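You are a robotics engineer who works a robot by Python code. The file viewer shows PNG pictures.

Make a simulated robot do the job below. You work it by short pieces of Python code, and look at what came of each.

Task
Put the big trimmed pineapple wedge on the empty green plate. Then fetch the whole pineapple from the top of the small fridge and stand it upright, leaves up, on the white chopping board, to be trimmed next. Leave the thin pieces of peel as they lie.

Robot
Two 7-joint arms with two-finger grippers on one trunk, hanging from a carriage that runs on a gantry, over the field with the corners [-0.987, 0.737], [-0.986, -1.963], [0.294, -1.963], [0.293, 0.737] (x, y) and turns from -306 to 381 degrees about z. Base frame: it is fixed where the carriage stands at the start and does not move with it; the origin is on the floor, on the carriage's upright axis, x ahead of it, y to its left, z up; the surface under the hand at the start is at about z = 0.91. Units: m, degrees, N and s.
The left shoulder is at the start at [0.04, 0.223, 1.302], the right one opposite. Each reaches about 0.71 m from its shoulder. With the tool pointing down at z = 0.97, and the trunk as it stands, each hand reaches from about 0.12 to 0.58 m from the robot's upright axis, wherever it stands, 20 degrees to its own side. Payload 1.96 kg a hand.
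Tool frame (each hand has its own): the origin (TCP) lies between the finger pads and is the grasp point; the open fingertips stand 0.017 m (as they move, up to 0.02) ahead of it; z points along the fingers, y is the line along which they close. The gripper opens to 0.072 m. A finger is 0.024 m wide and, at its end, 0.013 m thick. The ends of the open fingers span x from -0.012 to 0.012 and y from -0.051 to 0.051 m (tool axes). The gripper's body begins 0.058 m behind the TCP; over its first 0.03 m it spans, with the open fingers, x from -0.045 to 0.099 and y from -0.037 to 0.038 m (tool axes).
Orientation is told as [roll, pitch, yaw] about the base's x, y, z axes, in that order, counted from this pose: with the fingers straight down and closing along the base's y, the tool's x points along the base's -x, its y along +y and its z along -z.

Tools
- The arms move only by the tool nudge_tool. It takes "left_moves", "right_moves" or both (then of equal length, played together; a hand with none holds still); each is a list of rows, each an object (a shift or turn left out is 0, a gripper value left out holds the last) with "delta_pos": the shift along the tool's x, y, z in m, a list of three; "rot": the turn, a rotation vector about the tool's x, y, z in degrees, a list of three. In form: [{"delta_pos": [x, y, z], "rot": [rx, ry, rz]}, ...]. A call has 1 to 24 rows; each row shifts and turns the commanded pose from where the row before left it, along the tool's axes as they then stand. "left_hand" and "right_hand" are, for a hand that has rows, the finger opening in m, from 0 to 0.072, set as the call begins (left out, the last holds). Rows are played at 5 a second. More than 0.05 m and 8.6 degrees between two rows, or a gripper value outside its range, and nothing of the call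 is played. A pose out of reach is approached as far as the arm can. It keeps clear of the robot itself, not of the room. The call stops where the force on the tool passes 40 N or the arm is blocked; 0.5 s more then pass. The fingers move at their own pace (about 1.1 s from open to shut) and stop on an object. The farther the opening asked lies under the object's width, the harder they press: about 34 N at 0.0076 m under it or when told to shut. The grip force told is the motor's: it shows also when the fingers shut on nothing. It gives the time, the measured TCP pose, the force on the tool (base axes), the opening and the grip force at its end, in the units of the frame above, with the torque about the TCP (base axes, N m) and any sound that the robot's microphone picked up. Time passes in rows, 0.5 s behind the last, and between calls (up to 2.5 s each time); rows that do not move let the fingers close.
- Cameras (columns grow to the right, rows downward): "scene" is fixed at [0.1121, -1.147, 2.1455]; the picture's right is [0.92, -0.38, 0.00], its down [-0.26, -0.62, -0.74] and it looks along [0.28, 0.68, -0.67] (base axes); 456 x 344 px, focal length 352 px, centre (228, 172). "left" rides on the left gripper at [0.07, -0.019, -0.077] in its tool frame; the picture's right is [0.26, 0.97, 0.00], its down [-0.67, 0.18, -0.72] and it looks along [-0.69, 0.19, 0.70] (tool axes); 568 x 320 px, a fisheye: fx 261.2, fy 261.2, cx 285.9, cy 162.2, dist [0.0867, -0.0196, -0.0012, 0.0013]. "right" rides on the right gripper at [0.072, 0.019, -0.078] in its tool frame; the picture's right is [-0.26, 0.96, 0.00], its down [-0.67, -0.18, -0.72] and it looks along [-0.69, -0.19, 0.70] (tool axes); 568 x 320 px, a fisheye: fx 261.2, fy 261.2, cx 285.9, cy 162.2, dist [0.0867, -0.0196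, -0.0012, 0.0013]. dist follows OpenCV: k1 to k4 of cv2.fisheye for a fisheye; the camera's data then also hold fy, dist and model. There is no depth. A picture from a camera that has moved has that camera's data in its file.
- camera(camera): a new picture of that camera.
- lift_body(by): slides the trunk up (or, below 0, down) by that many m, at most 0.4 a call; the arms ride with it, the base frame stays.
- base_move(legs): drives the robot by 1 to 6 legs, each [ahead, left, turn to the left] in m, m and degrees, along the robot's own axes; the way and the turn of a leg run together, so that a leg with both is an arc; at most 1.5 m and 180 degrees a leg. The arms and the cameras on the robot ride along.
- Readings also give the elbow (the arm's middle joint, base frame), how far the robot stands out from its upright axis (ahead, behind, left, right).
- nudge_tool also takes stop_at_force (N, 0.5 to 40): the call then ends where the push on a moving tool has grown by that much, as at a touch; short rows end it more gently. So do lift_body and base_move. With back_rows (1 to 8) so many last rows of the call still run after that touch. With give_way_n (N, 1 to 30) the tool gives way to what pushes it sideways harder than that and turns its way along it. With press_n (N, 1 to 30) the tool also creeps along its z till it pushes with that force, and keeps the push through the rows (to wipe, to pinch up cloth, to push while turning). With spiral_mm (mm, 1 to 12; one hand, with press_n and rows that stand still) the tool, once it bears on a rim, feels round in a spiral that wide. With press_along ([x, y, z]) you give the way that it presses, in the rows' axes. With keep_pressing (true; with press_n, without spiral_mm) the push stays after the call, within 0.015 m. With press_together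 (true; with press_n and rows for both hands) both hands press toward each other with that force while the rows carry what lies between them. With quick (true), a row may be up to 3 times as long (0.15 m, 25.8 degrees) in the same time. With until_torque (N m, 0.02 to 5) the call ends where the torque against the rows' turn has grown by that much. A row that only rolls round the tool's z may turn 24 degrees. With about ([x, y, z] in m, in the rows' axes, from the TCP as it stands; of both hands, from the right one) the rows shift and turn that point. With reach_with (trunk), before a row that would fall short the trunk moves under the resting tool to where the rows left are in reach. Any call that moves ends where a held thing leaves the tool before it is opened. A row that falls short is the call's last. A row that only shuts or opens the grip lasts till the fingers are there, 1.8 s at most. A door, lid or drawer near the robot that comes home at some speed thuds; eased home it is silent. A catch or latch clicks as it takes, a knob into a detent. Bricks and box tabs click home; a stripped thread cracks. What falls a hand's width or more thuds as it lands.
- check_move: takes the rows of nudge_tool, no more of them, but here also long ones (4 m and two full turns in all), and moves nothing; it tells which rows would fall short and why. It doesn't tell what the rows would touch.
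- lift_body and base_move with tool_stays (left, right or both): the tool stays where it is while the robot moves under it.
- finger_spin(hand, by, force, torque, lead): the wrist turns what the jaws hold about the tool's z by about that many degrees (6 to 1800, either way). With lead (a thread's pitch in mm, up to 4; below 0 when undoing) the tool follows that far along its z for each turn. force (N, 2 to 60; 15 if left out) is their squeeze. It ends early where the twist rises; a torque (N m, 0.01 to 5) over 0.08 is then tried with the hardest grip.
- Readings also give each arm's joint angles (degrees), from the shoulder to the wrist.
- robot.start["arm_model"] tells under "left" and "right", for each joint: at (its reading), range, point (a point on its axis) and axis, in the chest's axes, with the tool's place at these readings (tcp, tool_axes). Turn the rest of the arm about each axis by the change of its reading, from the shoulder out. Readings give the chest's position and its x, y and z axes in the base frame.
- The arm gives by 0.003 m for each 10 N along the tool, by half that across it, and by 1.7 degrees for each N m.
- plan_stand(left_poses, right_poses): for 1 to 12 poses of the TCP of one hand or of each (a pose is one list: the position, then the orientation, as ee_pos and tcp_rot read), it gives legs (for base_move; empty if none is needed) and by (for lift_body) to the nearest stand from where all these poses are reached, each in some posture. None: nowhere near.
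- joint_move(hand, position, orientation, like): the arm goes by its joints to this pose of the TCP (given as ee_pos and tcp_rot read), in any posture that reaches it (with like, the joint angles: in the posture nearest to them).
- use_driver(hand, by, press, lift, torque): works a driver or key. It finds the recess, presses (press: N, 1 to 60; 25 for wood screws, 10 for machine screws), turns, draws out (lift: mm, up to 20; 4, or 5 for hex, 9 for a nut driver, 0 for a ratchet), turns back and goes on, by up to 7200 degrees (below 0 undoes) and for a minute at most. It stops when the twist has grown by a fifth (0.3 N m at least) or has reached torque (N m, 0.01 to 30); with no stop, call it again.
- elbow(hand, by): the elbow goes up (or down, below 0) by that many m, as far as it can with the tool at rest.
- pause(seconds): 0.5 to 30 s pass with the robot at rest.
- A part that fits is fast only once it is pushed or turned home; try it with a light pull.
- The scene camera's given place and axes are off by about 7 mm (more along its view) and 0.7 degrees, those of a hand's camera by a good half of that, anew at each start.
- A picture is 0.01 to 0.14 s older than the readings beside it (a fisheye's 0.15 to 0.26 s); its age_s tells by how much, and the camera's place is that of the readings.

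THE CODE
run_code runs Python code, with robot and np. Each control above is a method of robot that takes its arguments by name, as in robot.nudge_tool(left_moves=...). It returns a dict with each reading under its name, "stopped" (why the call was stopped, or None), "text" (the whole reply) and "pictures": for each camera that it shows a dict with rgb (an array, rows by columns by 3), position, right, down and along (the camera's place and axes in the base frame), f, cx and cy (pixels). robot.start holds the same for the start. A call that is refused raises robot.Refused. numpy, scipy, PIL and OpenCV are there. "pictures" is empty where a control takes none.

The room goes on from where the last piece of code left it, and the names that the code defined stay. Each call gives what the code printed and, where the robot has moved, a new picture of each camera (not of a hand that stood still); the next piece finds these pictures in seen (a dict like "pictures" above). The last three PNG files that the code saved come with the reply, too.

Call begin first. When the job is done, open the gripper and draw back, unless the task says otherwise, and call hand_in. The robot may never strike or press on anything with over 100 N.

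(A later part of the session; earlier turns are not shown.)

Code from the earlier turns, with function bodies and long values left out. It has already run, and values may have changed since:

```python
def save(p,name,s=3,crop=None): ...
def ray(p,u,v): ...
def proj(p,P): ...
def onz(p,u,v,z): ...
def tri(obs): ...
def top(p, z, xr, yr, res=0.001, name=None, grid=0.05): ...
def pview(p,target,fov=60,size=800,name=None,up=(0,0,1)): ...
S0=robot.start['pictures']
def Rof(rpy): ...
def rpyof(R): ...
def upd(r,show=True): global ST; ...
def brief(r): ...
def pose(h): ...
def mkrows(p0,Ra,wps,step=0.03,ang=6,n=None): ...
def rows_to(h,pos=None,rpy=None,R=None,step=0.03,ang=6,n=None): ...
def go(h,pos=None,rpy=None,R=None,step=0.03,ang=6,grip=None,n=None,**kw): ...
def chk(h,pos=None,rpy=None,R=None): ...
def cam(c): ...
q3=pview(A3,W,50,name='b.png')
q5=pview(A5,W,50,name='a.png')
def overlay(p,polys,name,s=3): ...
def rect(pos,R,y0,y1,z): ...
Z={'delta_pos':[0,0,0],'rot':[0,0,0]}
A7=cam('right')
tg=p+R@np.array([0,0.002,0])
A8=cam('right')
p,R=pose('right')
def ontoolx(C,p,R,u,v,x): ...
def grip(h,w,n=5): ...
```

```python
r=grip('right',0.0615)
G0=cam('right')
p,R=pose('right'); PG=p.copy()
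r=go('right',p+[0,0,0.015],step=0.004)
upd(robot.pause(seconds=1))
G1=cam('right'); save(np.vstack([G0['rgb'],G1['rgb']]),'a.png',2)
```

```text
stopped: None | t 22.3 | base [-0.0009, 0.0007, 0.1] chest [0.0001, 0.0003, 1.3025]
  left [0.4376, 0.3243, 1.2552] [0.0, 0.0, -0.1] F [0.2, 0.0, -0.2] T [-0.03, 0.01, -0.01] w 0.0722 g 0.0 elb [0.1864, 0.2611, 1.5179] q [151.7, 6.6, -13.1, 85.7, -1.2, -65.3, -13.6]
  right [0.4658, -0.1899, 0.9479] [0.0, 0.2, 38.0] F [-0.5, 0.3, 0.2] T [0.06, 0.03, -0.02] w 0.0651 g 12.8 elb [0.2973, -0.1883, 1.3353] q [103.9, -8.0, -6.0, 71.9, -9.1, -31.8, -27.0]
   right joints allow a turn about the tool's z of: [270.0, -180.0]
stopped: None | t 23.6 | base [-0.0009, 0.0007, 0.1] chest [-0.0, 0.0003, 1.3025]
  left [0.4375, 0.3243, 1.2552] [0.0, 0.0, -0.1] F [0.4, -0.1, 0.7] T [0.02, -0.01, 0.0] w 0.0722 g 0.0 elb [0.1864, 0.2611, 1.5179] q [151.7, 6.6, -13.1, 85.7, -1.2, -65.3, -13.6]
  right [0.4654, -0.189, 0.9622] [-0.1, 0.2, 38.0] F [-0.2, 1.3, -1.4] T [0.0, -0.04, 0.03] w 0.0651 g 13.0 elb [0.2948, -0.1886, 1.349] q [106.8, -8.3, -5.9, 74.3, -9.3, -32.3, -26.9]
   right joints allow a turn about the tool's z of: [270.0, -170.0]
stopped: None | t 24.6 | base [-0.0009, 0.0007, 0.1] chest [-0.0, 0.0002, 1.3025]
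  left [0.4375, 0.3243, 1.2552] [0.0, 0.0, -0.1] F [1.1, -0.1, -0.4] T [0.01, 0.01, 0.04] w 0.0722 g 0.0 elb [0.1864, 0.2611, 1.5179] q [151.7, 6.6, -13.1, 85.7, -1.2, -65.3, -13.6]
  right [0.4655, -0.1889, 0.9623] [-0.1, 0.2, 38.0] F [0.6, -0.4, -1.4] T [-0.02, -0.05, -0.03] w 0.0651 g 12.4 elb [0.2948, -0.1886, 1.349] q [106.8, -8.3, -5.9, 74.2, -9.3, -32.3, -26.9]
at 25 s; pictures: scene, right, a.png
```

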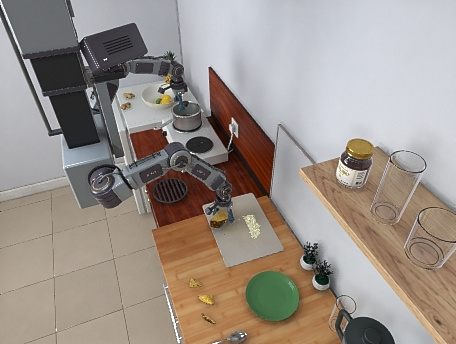

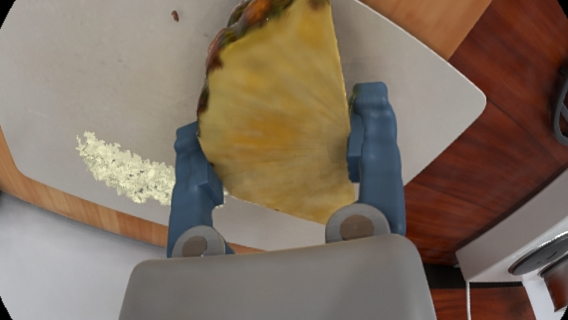

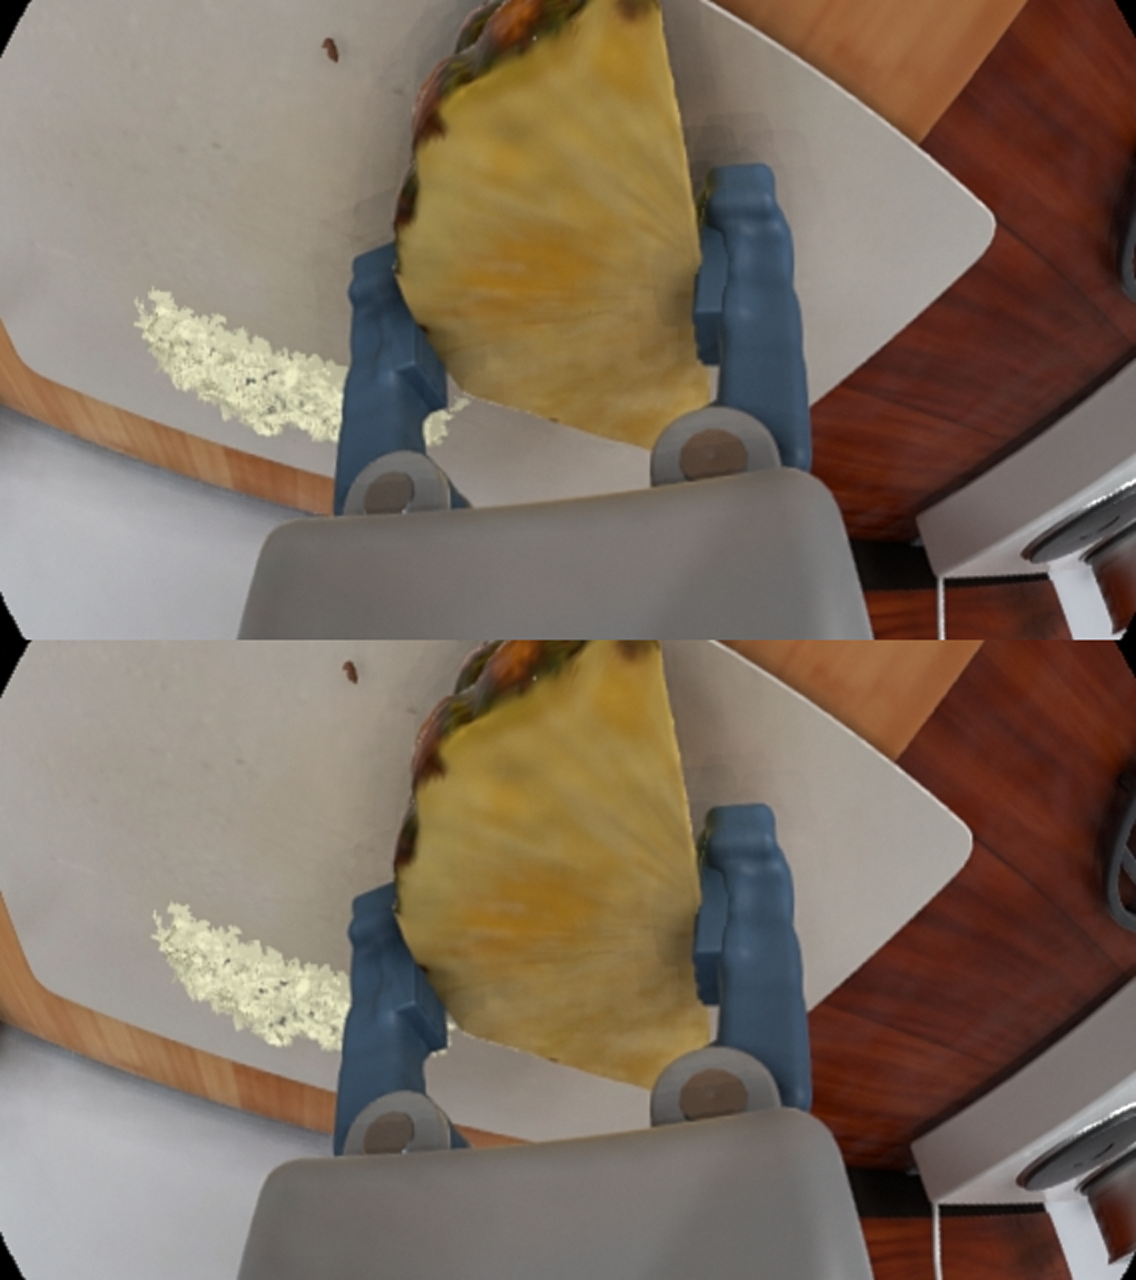

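```python
p,R=pose('right')
r=go('right',[p[0],p[1],1.01],step=0.012)
r=upd(robot.base_move(legs=[[0.0,-0.38,0]]))
upd(robot.pause(seconds=0.5),False)
B1=cam('right'); save(B1,'a.png'); S1=cam('scene'); save(S1,'b.png')
top(B1,0.918,(0.35,0.7),(-0.78,-0.42),res=0.0005,name='c.png')
```

```text
stopped: None | t 25.9 | base [-0.0009, 0.0007, 0.1] chest [-0.0, 0.0002, 1.3025]
  left [0.4375, 0.3243, 1.2552] [0.0, 0.0, -0.1] F [0.5, 0.1, 0.0] T [-0.02, -0.01, -0.02] w 0.0722 g 0.1 elb [0.1864, 0.2611, 1.5179] q [151.7, 6.6, -13.1, 85.7, -1.2, -65.3, -13.6]
  right [0.4646, -0.1895, 1.0079] [-0.1, 0.2, 38.0] F [-1.6, -0.1, -2.1] T [-0.03, -0.01, -0.02] w 0.0651 g 12.1 elb [0.2856, -0.1855, 1.3866] q [115.3, -8.6, -5.6, 80.1, -10.4, -34.9, -26.7]
   right joints allow a turn about the tool's z of: [260.0, -170.0]
stopped: None | t 28.4 | base [-0.0036, -0.3804, -0.1] chest [-0.0013, -0.3819, 1.3012]
  left [0.4388, -0.0589, 1.2552] [0.1, 0.0, -0.2] F [-0.3, -0.2, 0.5] T [-0.03, -0.01, -0.01] w 0.0722 g 0.1 elb [0.1866, -0.1244, 1.5159] q [151.7, 6.6, -13.2, 85.7, -1.2, -65.3, -13.6]
  right [0.4638, -0.572, 1.0076] [-0.1, 0.3, 38.0] F [0.2, 0.5, -1.0] T [0.0, 0.01, -0.01] w 0.0651 g 13.2 elb [0.2849, -0.5719, 1.3887] q [115.4, -8.6, -5.6, 80.3, -10.4, -34.8, -26.7]
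at 29 s; pictures: scene, right, left, a.png, b.png, c.png
```

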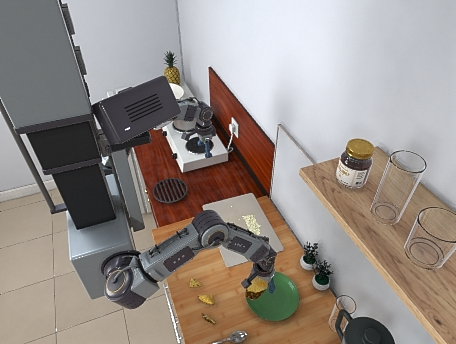

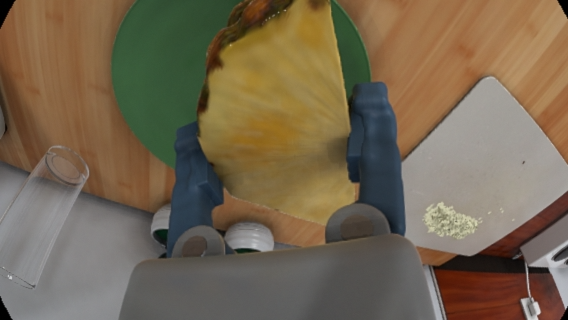

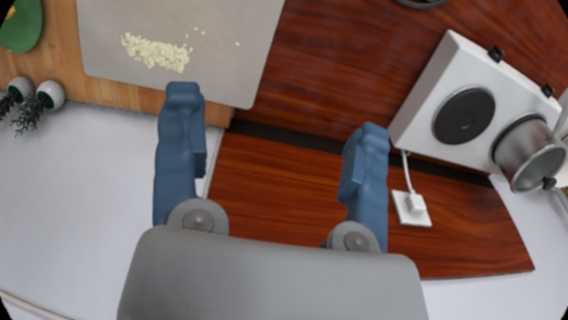

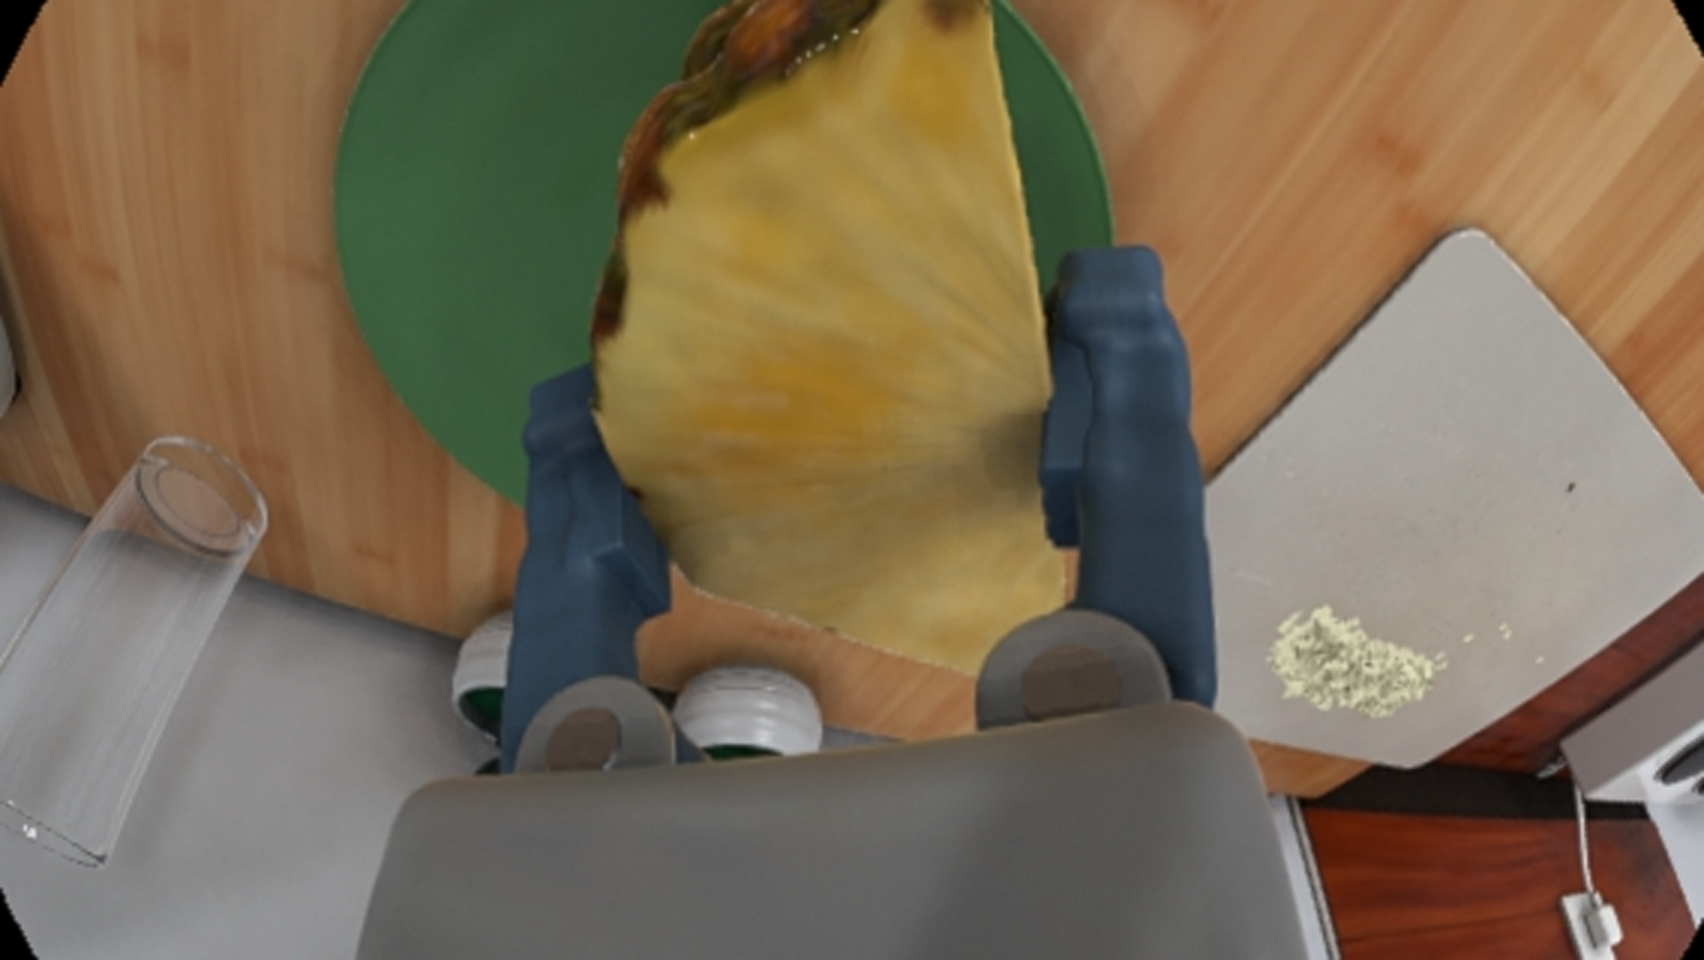

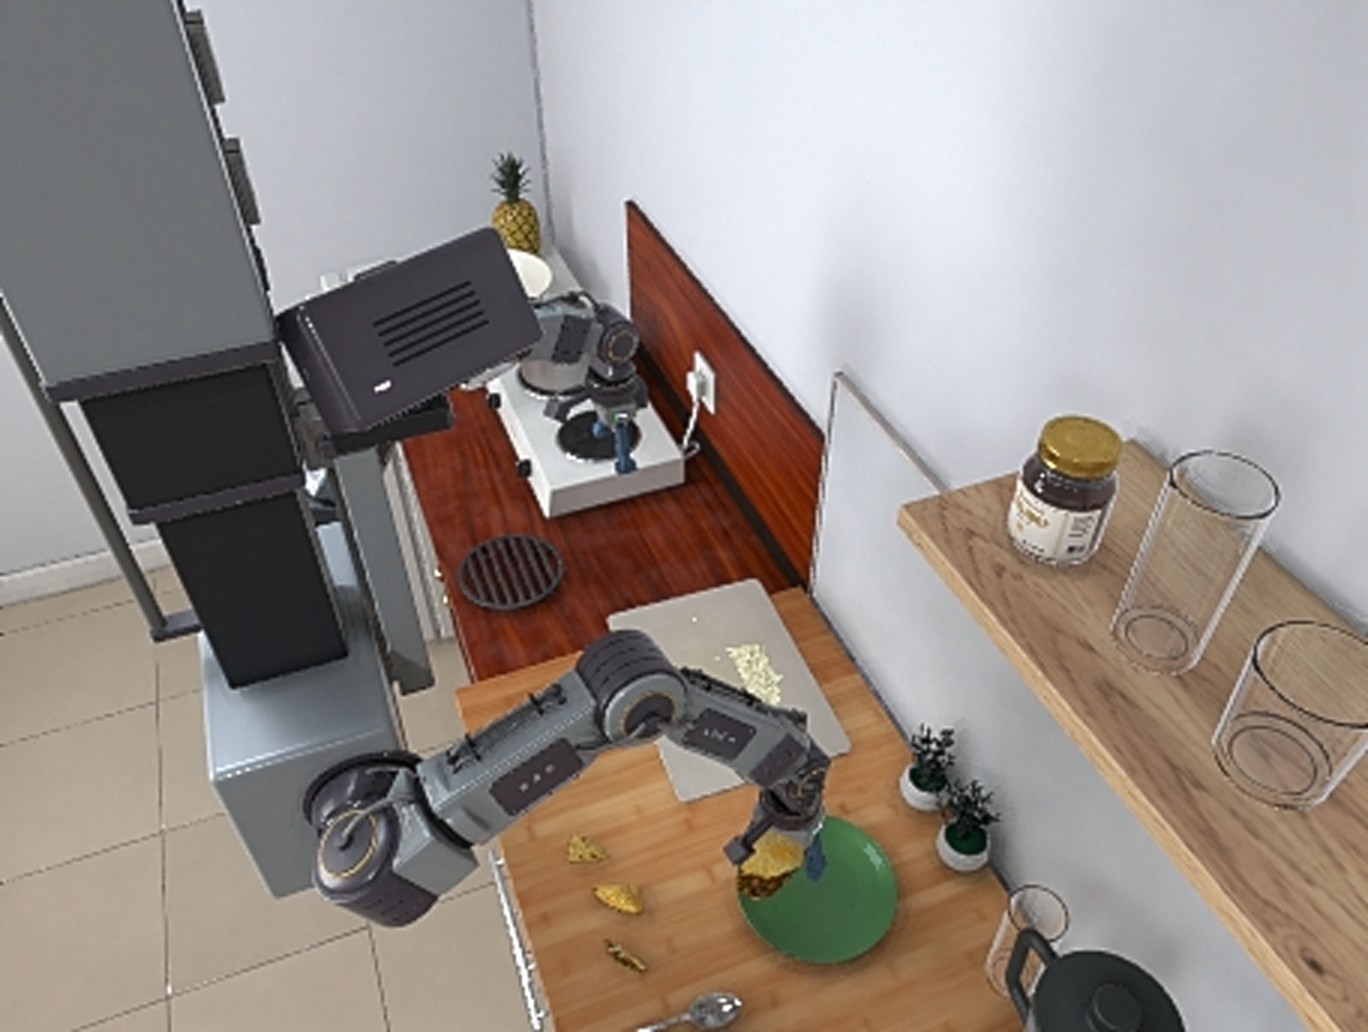

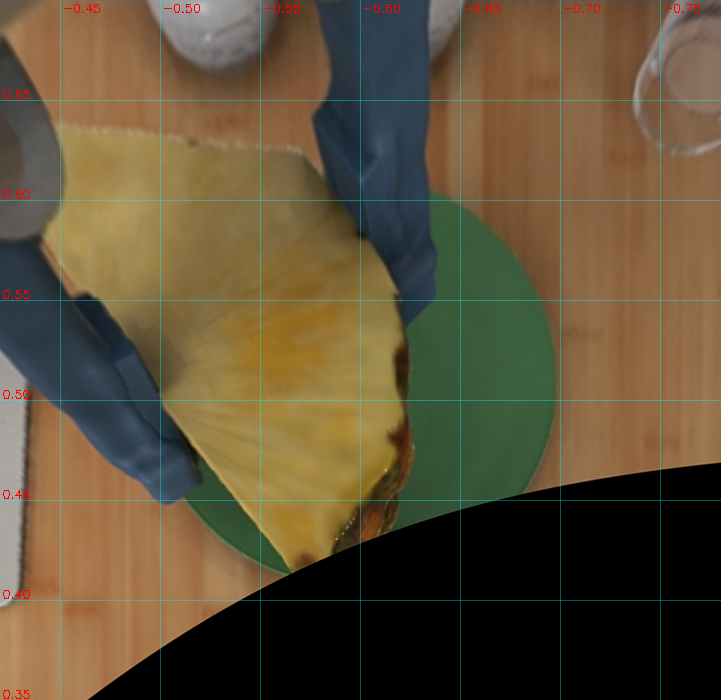

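```python
r=go('right',[0.516,-0.589,1.0],[0,0,38],step=0.012)
r=go('right',[0.516,-0.589,0.968],[0,0,38],step=0.008)
r=go('right',[0.516,-0.589,0.935],[0,0,38],step=0.002,stop_at_force=2.5)
upd(robot.pause(seconds=1))
B2=cam('right'); save(B2,'a.png')
```

```text
stopped: None | t 30.4 | base [0.0005, -0.3842, -0.1] chest [-0.0017, -0.3826, 1.3022]
  left [0.4381, -0.06, 1.255] [0.0, 0.0, -0.2] F [0.3, 0.7, 0.3] T [-0.01, -0.02, 0.01] w 0.0722 g 0.0 elb [0.1866, -0.1244, 1.5159] q [151.7, 6.6, -13.1, 85.7, -1.2, -65.3, -13.6]
  right [0.5181, -0.591, 0.9999] [-0.1, 0.3, 38.0] F [0.2, -0.6, -1.8] T [0.02, 0.01, 0.01] w 0.0651 g 12.8 elb [0.2977, -0.5898, 1.3335] q [103.5, -4.1, -6.4, 55.9, -10.4, -47.3, -27.9]
   right joints allow a turn about the tool's z of: [270.0, -200.0]
stopped: None | t 31.8 | base [0.0005, -0.3842, -0.1] chest [-0.0018, -0.3825, 1.3022]
  left [0.438, -0.0599, 1.2549] [0.0, 0.0, -0.2] F [0.6, -0.5, -0.2] T [-0.03, 0.03, -0.01] w 0.0722 g 0.1 elb [0.1866, -0.1244, 1.5159] q [151.7, 6.6, -13.1, 85.7, -1.2, -65.3, -13.6]
  right [0.5144, -0.5857, 0.9682] [0.2, -0.2, 38.0] F [0.1, 1.0, -2.4] T [-0.01, 0.0, 0.03] w 0.0651 g 12.9 elb [0.3004, -0.5914, 1.314] q [98.5, -4.1, -6.2, 53.2, -9.9, -44.8, -27.9]
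   right joints allow a turn about the tool's z of: [270.0, -190.0]
stopped: stopped in row 10 (right hand): the force on the tool changed by as much as was asked; the commanded pose now lies on the row's line, as far along as the tool got | t 34.4 | base [0.0005, -0.3841, -0.1] chest [-0.0017, -0.3826, 1.3021]
  left [0.4382, -0.06, 1.2549] [0.0, 0.0, -0.2] F [-0.2, -0.4, 0.2] T [0.0, 0.01, 0.01] w 0.0722 g 0.0 elb [0.1866, -0.1244, 1.5159] q [151.7, 6.6, -13.1, 85.7, -1.2, -65.3, -13.6]
  right [0.5144, -0.5892, 0.9531] [0.2, -0.2, 38.0] F [0.2, -0.7, -0.6] T [0.01, -0.04, -0.02] w 0.0651 g 12.5 elb [0.3017, -0.5912, 1.2961] q [95.0, -3.7, -6.2, 49.5, -9.6, -45.0, -28.1]
   right joints allow a turn about the tool's z of: [260.0, -190.0] / stopped in row 10 (right hand): the force on the tool changed by as much as was asked; the commanded pose now lies on the row's line, as far along as the tool got
stopped: None | t 35.4 | base [0.0005, -0.3842, -0.1] chest [-0.0016, -0.3825, 1.3022]
  left [0.4382, -0.0599, 1.255] [0.0, 0.0, -0.2] F [-0.2, -1.1, 0.1] T [0.02, 0.01, 0.06] w 0.0722 g 0.0 elb [0.1866, -0.1244, 1.5159] q [151.7, 6.6, -13.1, 85.7, -1.2, -65.3, -13.6]
  right [0.5143, -0.5893, 0.9529] [0.2, -0.3, 38.0] F [0.2, 0.4, -0.5] T [0.06, -0.02, 0.02] w 0.0651 g 12.8 elb [0.2998, -0.5934, 1.2958] q [95.0, -3.7, -6.2, 49.6, -9.6, -45.0, -28.1]
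at 35 s; pictures: scene, right, a.png
```

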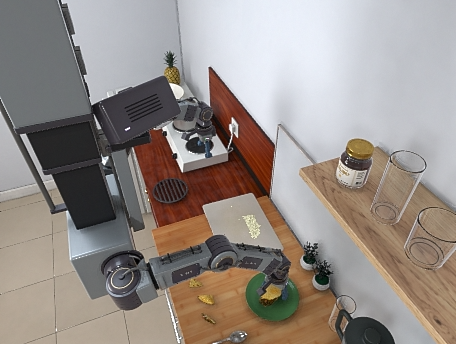

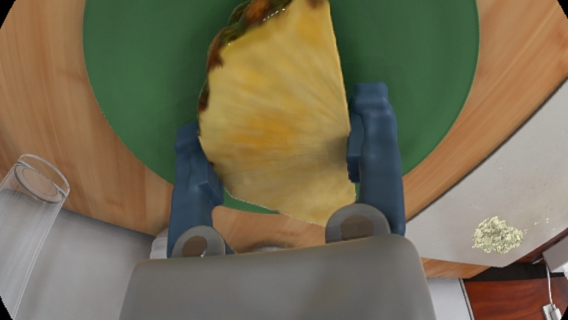

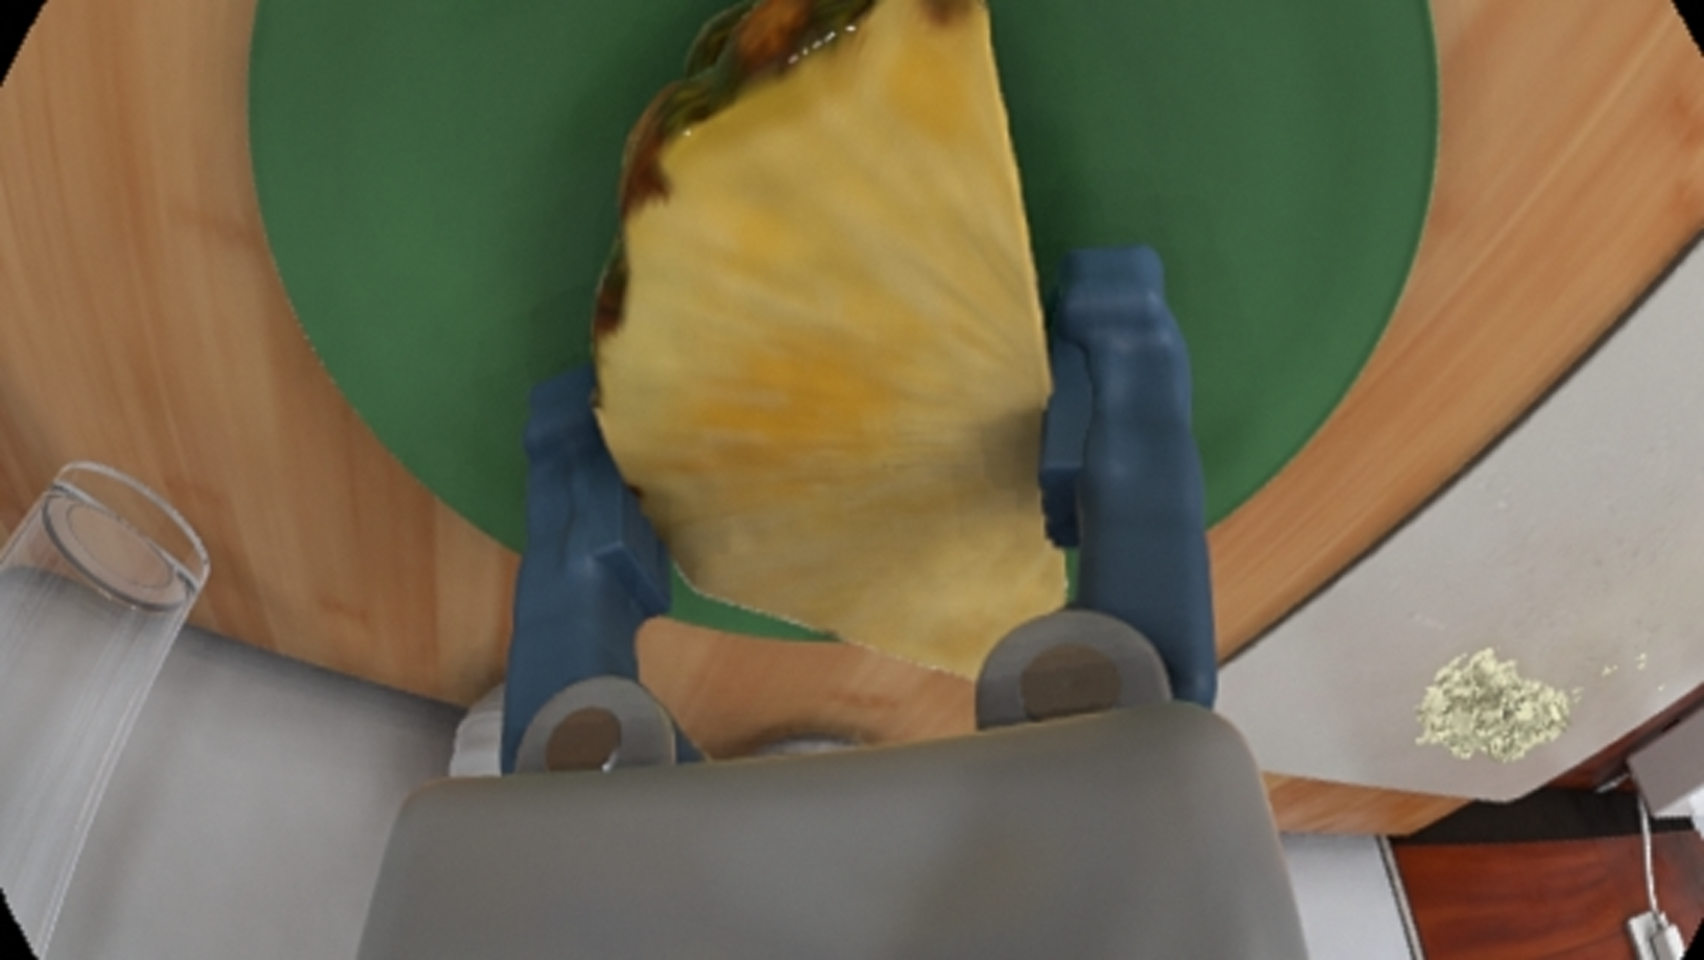

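```python
r=grip('right',0.072)
p,R=pose('right')
r=go('right',p+[0,0,0.03],step=0.005)
r=go('right',[0.44,-0.60,1.12],[0,0,10],step=0.025)
upd(robot.pause(seconds=0.5),False)
B3=cam('right'); save(B3,'a.png'); S2=cam('scene'); save(S2,'b.png',5,(150,180,350,344))
```

```text
stopped: None | t 36.7 | base [0.0005, -0.3842, -0.1] chest [-0.0015, -0.3827, 1.3022]
  left [0.4384, -0.0602, 1.255] [0.0, 0.0, -0.2] F [1.0, 0.9, -0.3] T [0.01, -0.01, 0.02] w 0.0722 g 0.1 elb [0.1866, -0.1244, 1.5159] q [151.7, 6.6, -13.1, 85.7, -1.2, -65.3, -13.6]
  right [0.5147, -0.5897, 0.9533] [0.2, -0.3, 38.0] F [0.2, 0.0, 1.3] T [0.0, -0.04, -0.02] w 0.0719 g 0.0 elb [0.2998, -0.5934, 1.2958] q [95.0, -3.7, -6.2, 49.6, -9.6, -44.9, -28.1]
   right joints allow a turn about the tool's z of: [260.0, -190.0]
stopped: None | t 38.5 | base [0.0005, -0.3842, -0.1] chest [-0.0016, -0.3826, 1.3022]
  left [0.4383, -0.06, 1.255] [0.0, 0.0, -0.2] F [0.7, 0.7, 0.5] T [0.01, -0.01, -0.02] w 0.0722 g 0.1 elb [0.1866, -0.1244, 1.5159] q [151.7, 6.6, -13.1, 85.7, -1.2, -65.3, -13.6]
  right [0.5133, -0.5866, 0.9819] [0.2, -0.3, 38.0] F [-0.3, 0.4, 0.8] T [0.0, -0.01, 0.02] w 0.0719 g 0.1 elb [0.2997, -0.59, 1.3273] q [101.1, -4.1, -6.2, 55.3, -10.3, -45.3, -27.8]
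   right joints allow a turn about the tool's z of: [270.0, -200.0]
stopped: None | t 40.5 | base [0.0005, -0.3842, -0.1] chest [-0.0016, -0.3825, 1.3022]
  left [0.4382, -0.06, 1.255] [0.0, 0.0, -0.2] F [0.3, 0.2, 0.8] T [0.0, 0.01, 0.04] w 0.0722 g 0.1 elb [0.1866, -0.1244, 1.5159] q [151.7, 6.6, -13.1, 85.7, -1.2, -65.3, -13.6]
  right [0.4408, -0.6009, 1.1226] [-0.2, -0.5, 9.8] F [0.0, -0.5, 0.2] T [0.0, -0.02, -0.01] w 0.0719 g 0.1 elb [0.2307, -0.595, 1.4769] q [138.1, -2.6, -1.8, 95.2, -4.0, -42.4, -6.8]
   right joints allow a turn about the tool's z of: [220.0, -190.0]
at 41 s; pictures: scene, right, a.png, b.png
```

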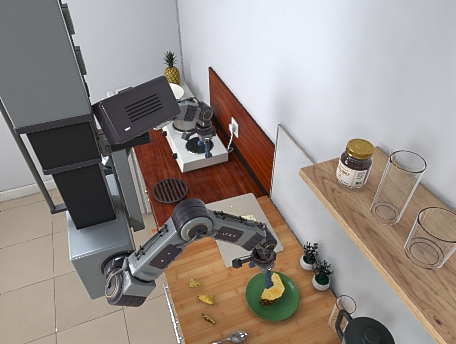

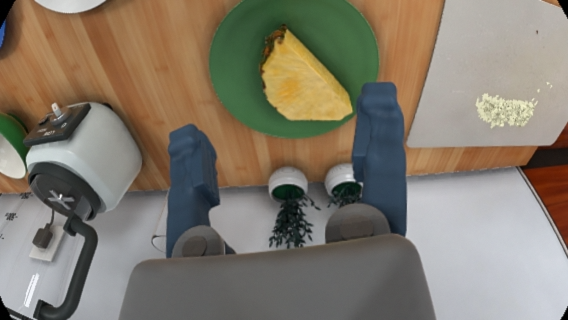

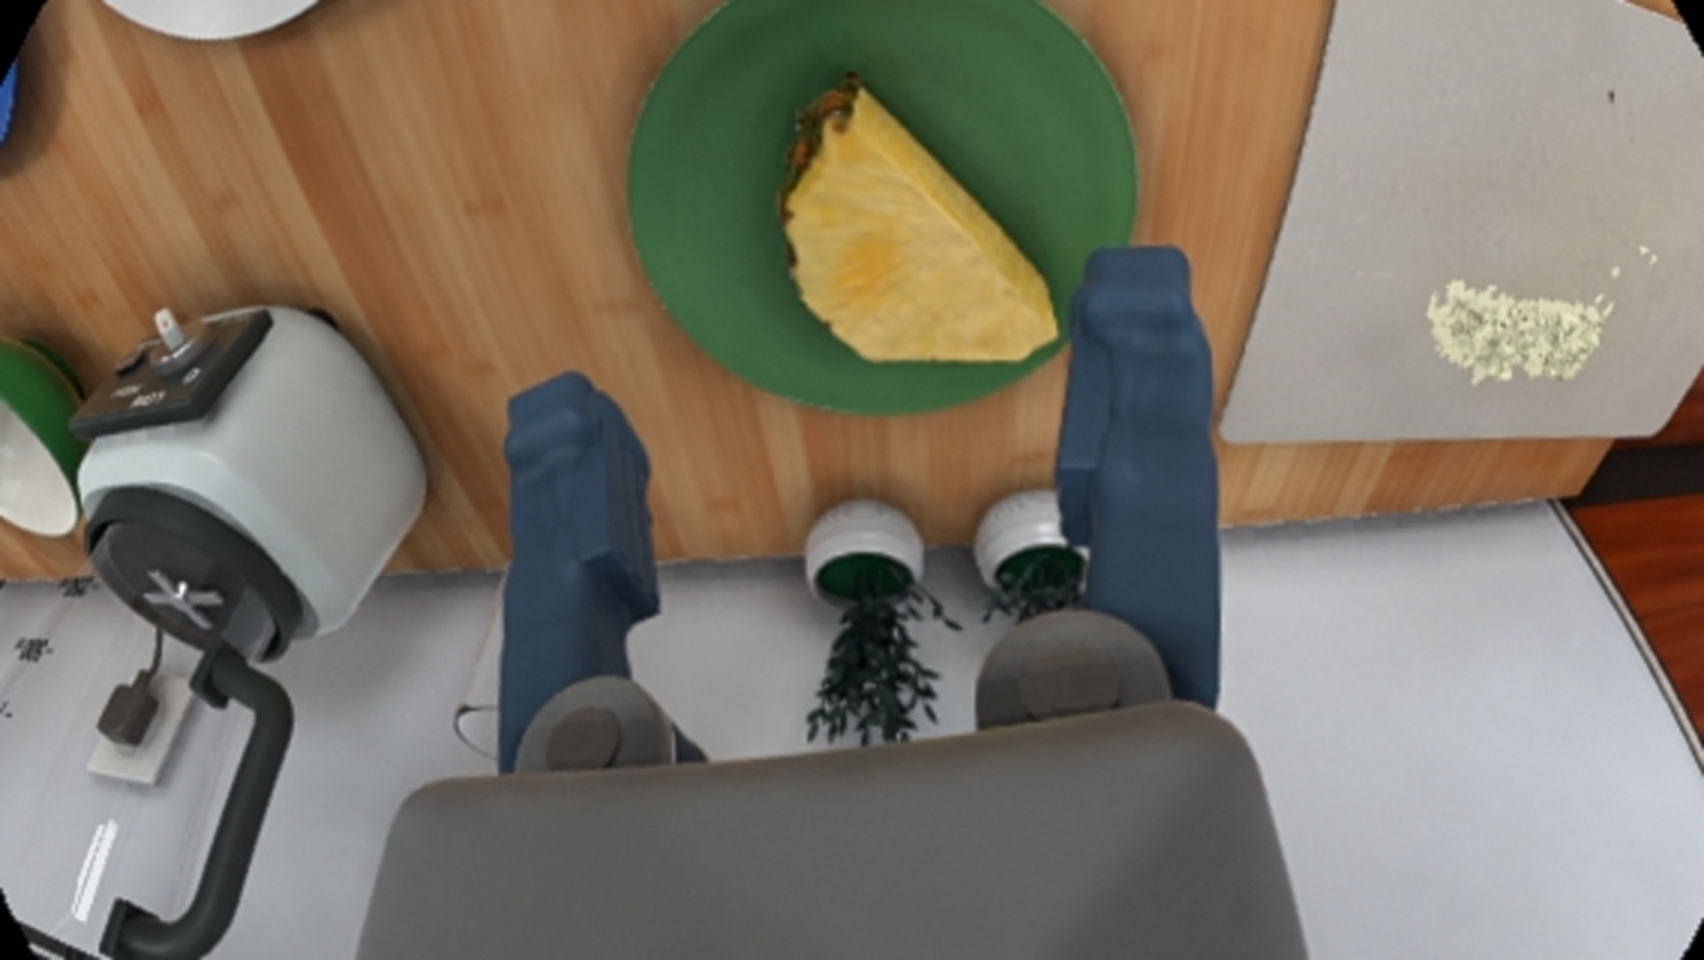

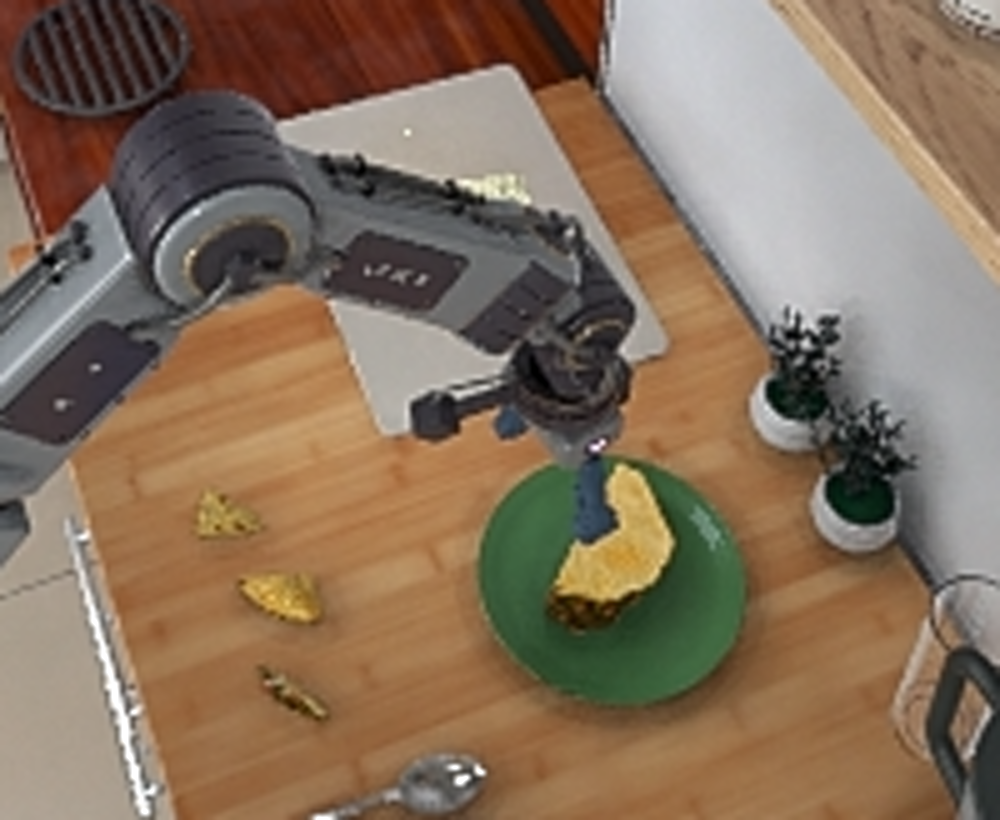

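```python
L0=S0['left']
print('body',tri([(S2,517/3-.5,228/3-.5),(L0,1618/3-.5,532/3-.5)]))
print('crown base',tri([(S2,512/3-.5,200/3-.5),(L0,1655/3-.5,585/3-.5)]))
print('lime',tri([(S0['scene'],477/3-.5,302/3-.5),(L0,1603/3-.5,325/3-.5)]))
print('pot knob',tri([(S0['scene'],556/3-.5,312/3-.5),(L0,1325/3-.5,447/3-.5)]))
print('fridge back corner',tri([(S2,553/3-.5,245/3-.5),(L0,1560/3-.5,540/3-.5)]))
print('backsplash top',tri([(S2,630/3-.5,200/3-.5),(L0,1343/3-.5,830/3-.5)]))
save(S2,'a.png',8,(130,35,230,135))
save(S0['scene'],'b.png',8,(100,35,230,145))
```

```text
body (array([0.6823416 , 1.43491798, 0.82822811]), [0.0052, 0.0052])
crown base (array([0.65082212, 1.32227669, 0.96220223]), [0.0067, 0.0067])
lime (array([0.42346628, 0.71751918, 1.05606284]), [0.007, 0.007])
pot knob (array([0.56287578, 0.63042779, 1.04031185]), [0.0055, 0.0055])
fridge back corner (array([0.79829406, 1.53269534, 0.71728227]), [0.0139, 0.0139])
backsplash top (array([0.78534725, 0.79136741, 1.16879468]), [0.0005, 0.0005])
at 41 s; pictures: a.png, b.png
```

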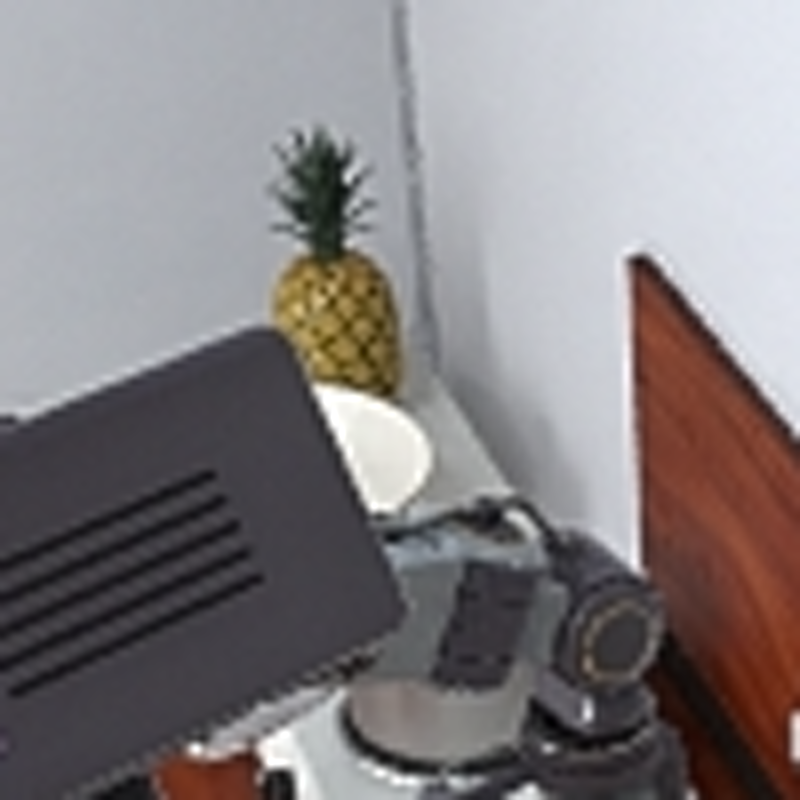

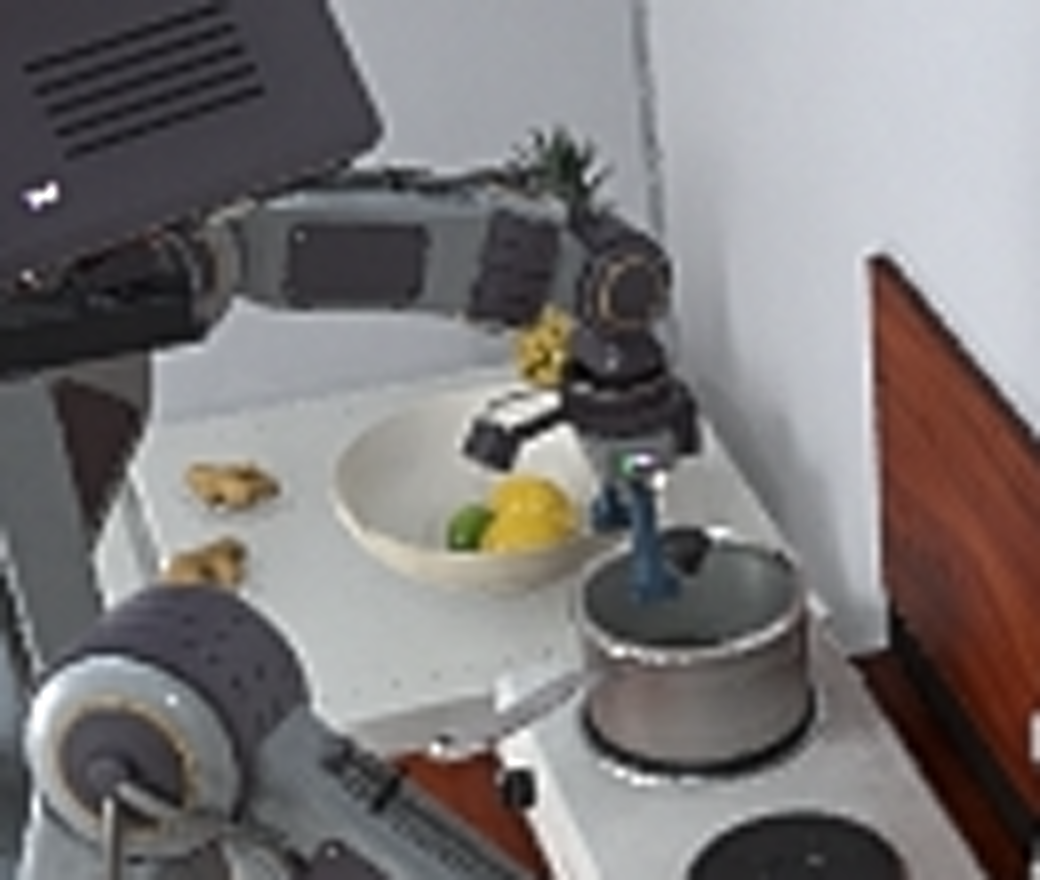

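```python
r=go('right',[0.33,-0.68,1.22],[0,0,0],step=0.03)
r=go('left',[0.40,-0.06,1.26],[0,0,45],step=0.03)
r=upd(robot.base_move(legs=[[0.0,0.83,0]]))
upd(robot.pause(seconds=1),False)
D1=cam('left'); save(D1,'a.png'); D1r=cam('right'); save(D1r,'b.png'); S3=cam('scene'); save(S3,'c.png')
```

```text
stopped: None | t 42.7 | base [0.0005, -0.3842, -0.1] chest [-0.0016, -0.3825, 1.3022]
  left [0.4382, -0.06, 1.255] [0.0, 0.0, -0.2] F [0.1, 0.0, -0.6] T [0.02, -0.02, -0.01] w 0.0722 g 0.0 elb [0.1866, -0.1244, 1.5159] q [151.7, 6.6, -13.1, 85.7, -1.2, -65.3, -13.6]
  right [0.329, -0.6793, 1.2174] [0.2, 0.0, 0.3] F [-0.1, 0.0, 0.4] T [-0.01, 0.03, 0.01] w 0.0719 g 0.0 elb [0.1163, -0.6191, 1.5524] q [168.8, 1.2, -15.6, 120.7, -2.9, -48.2, -13.8]
   right joints allow a turn about the tool's z of: [180.0, -170.0]
stopped: None | t 44.8 | base [0.0005, -0.3842, -0.1] chest [-0.0016, -0.3826, 1.3022]
  left [0.3982, -0.0598, 1.2594] [-0.2, -0.1, 45.0] F [0.8, 0.2, -0.9] T [0.01, 0.01, -0.02] w 0.0722 g 0.1 elb [0.1461, -0.1109, 1.5359] q [161.0, 10.3, -7.5, 97.3, 15.1, -61.4, 21.4]
  right [0.3288, -0.6793, 1.2174] [0.1, 0.1, 0.3] F [0.3, 0.5, -0.3] T [0.0, 0.04, -0.01] w 0.0719 g 0.1 elb [0.1163, -0.6191, 1.5524] q [168.8, 1.1, -15.6, 120.6, -2.9, -48.3, -13.8]
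   left joints allow a turn about the tool's z of: [240.0, -180.0]
stopped: None | t 49.2 | base [0.0063, 0.4376, -0.9] chest [0.0064, 0.4395, 1.3016]
  left [0.4078, 0.7574, 1.26] [0.0, -0.1, 44.3] F [-0.4, -0.5, -0.5] T [-0.01, -0.03, 0.01] w 0.0722 g 0.0 elb [0.1605, 0.7127, 1.5325] q [160.9, 10.3, -7.5, 97.1, 15.0, -61.6, 21.3]
  right [0.331, 0.1389, 1.2177] [-0.1, 0.1, -0.3] F [0.4, 0.0, 0.3] T [-0.01, -0.01, 0.01] w 0.0719 g 0.0 elb [0.1172, 0.2021, 1.5517] q [168.8, 1.1, -15.6, 120.6, -2.9, -48.3, -13.8]
at 50 s; pictures: scene, right, left, a.png, b.png, c.png
```

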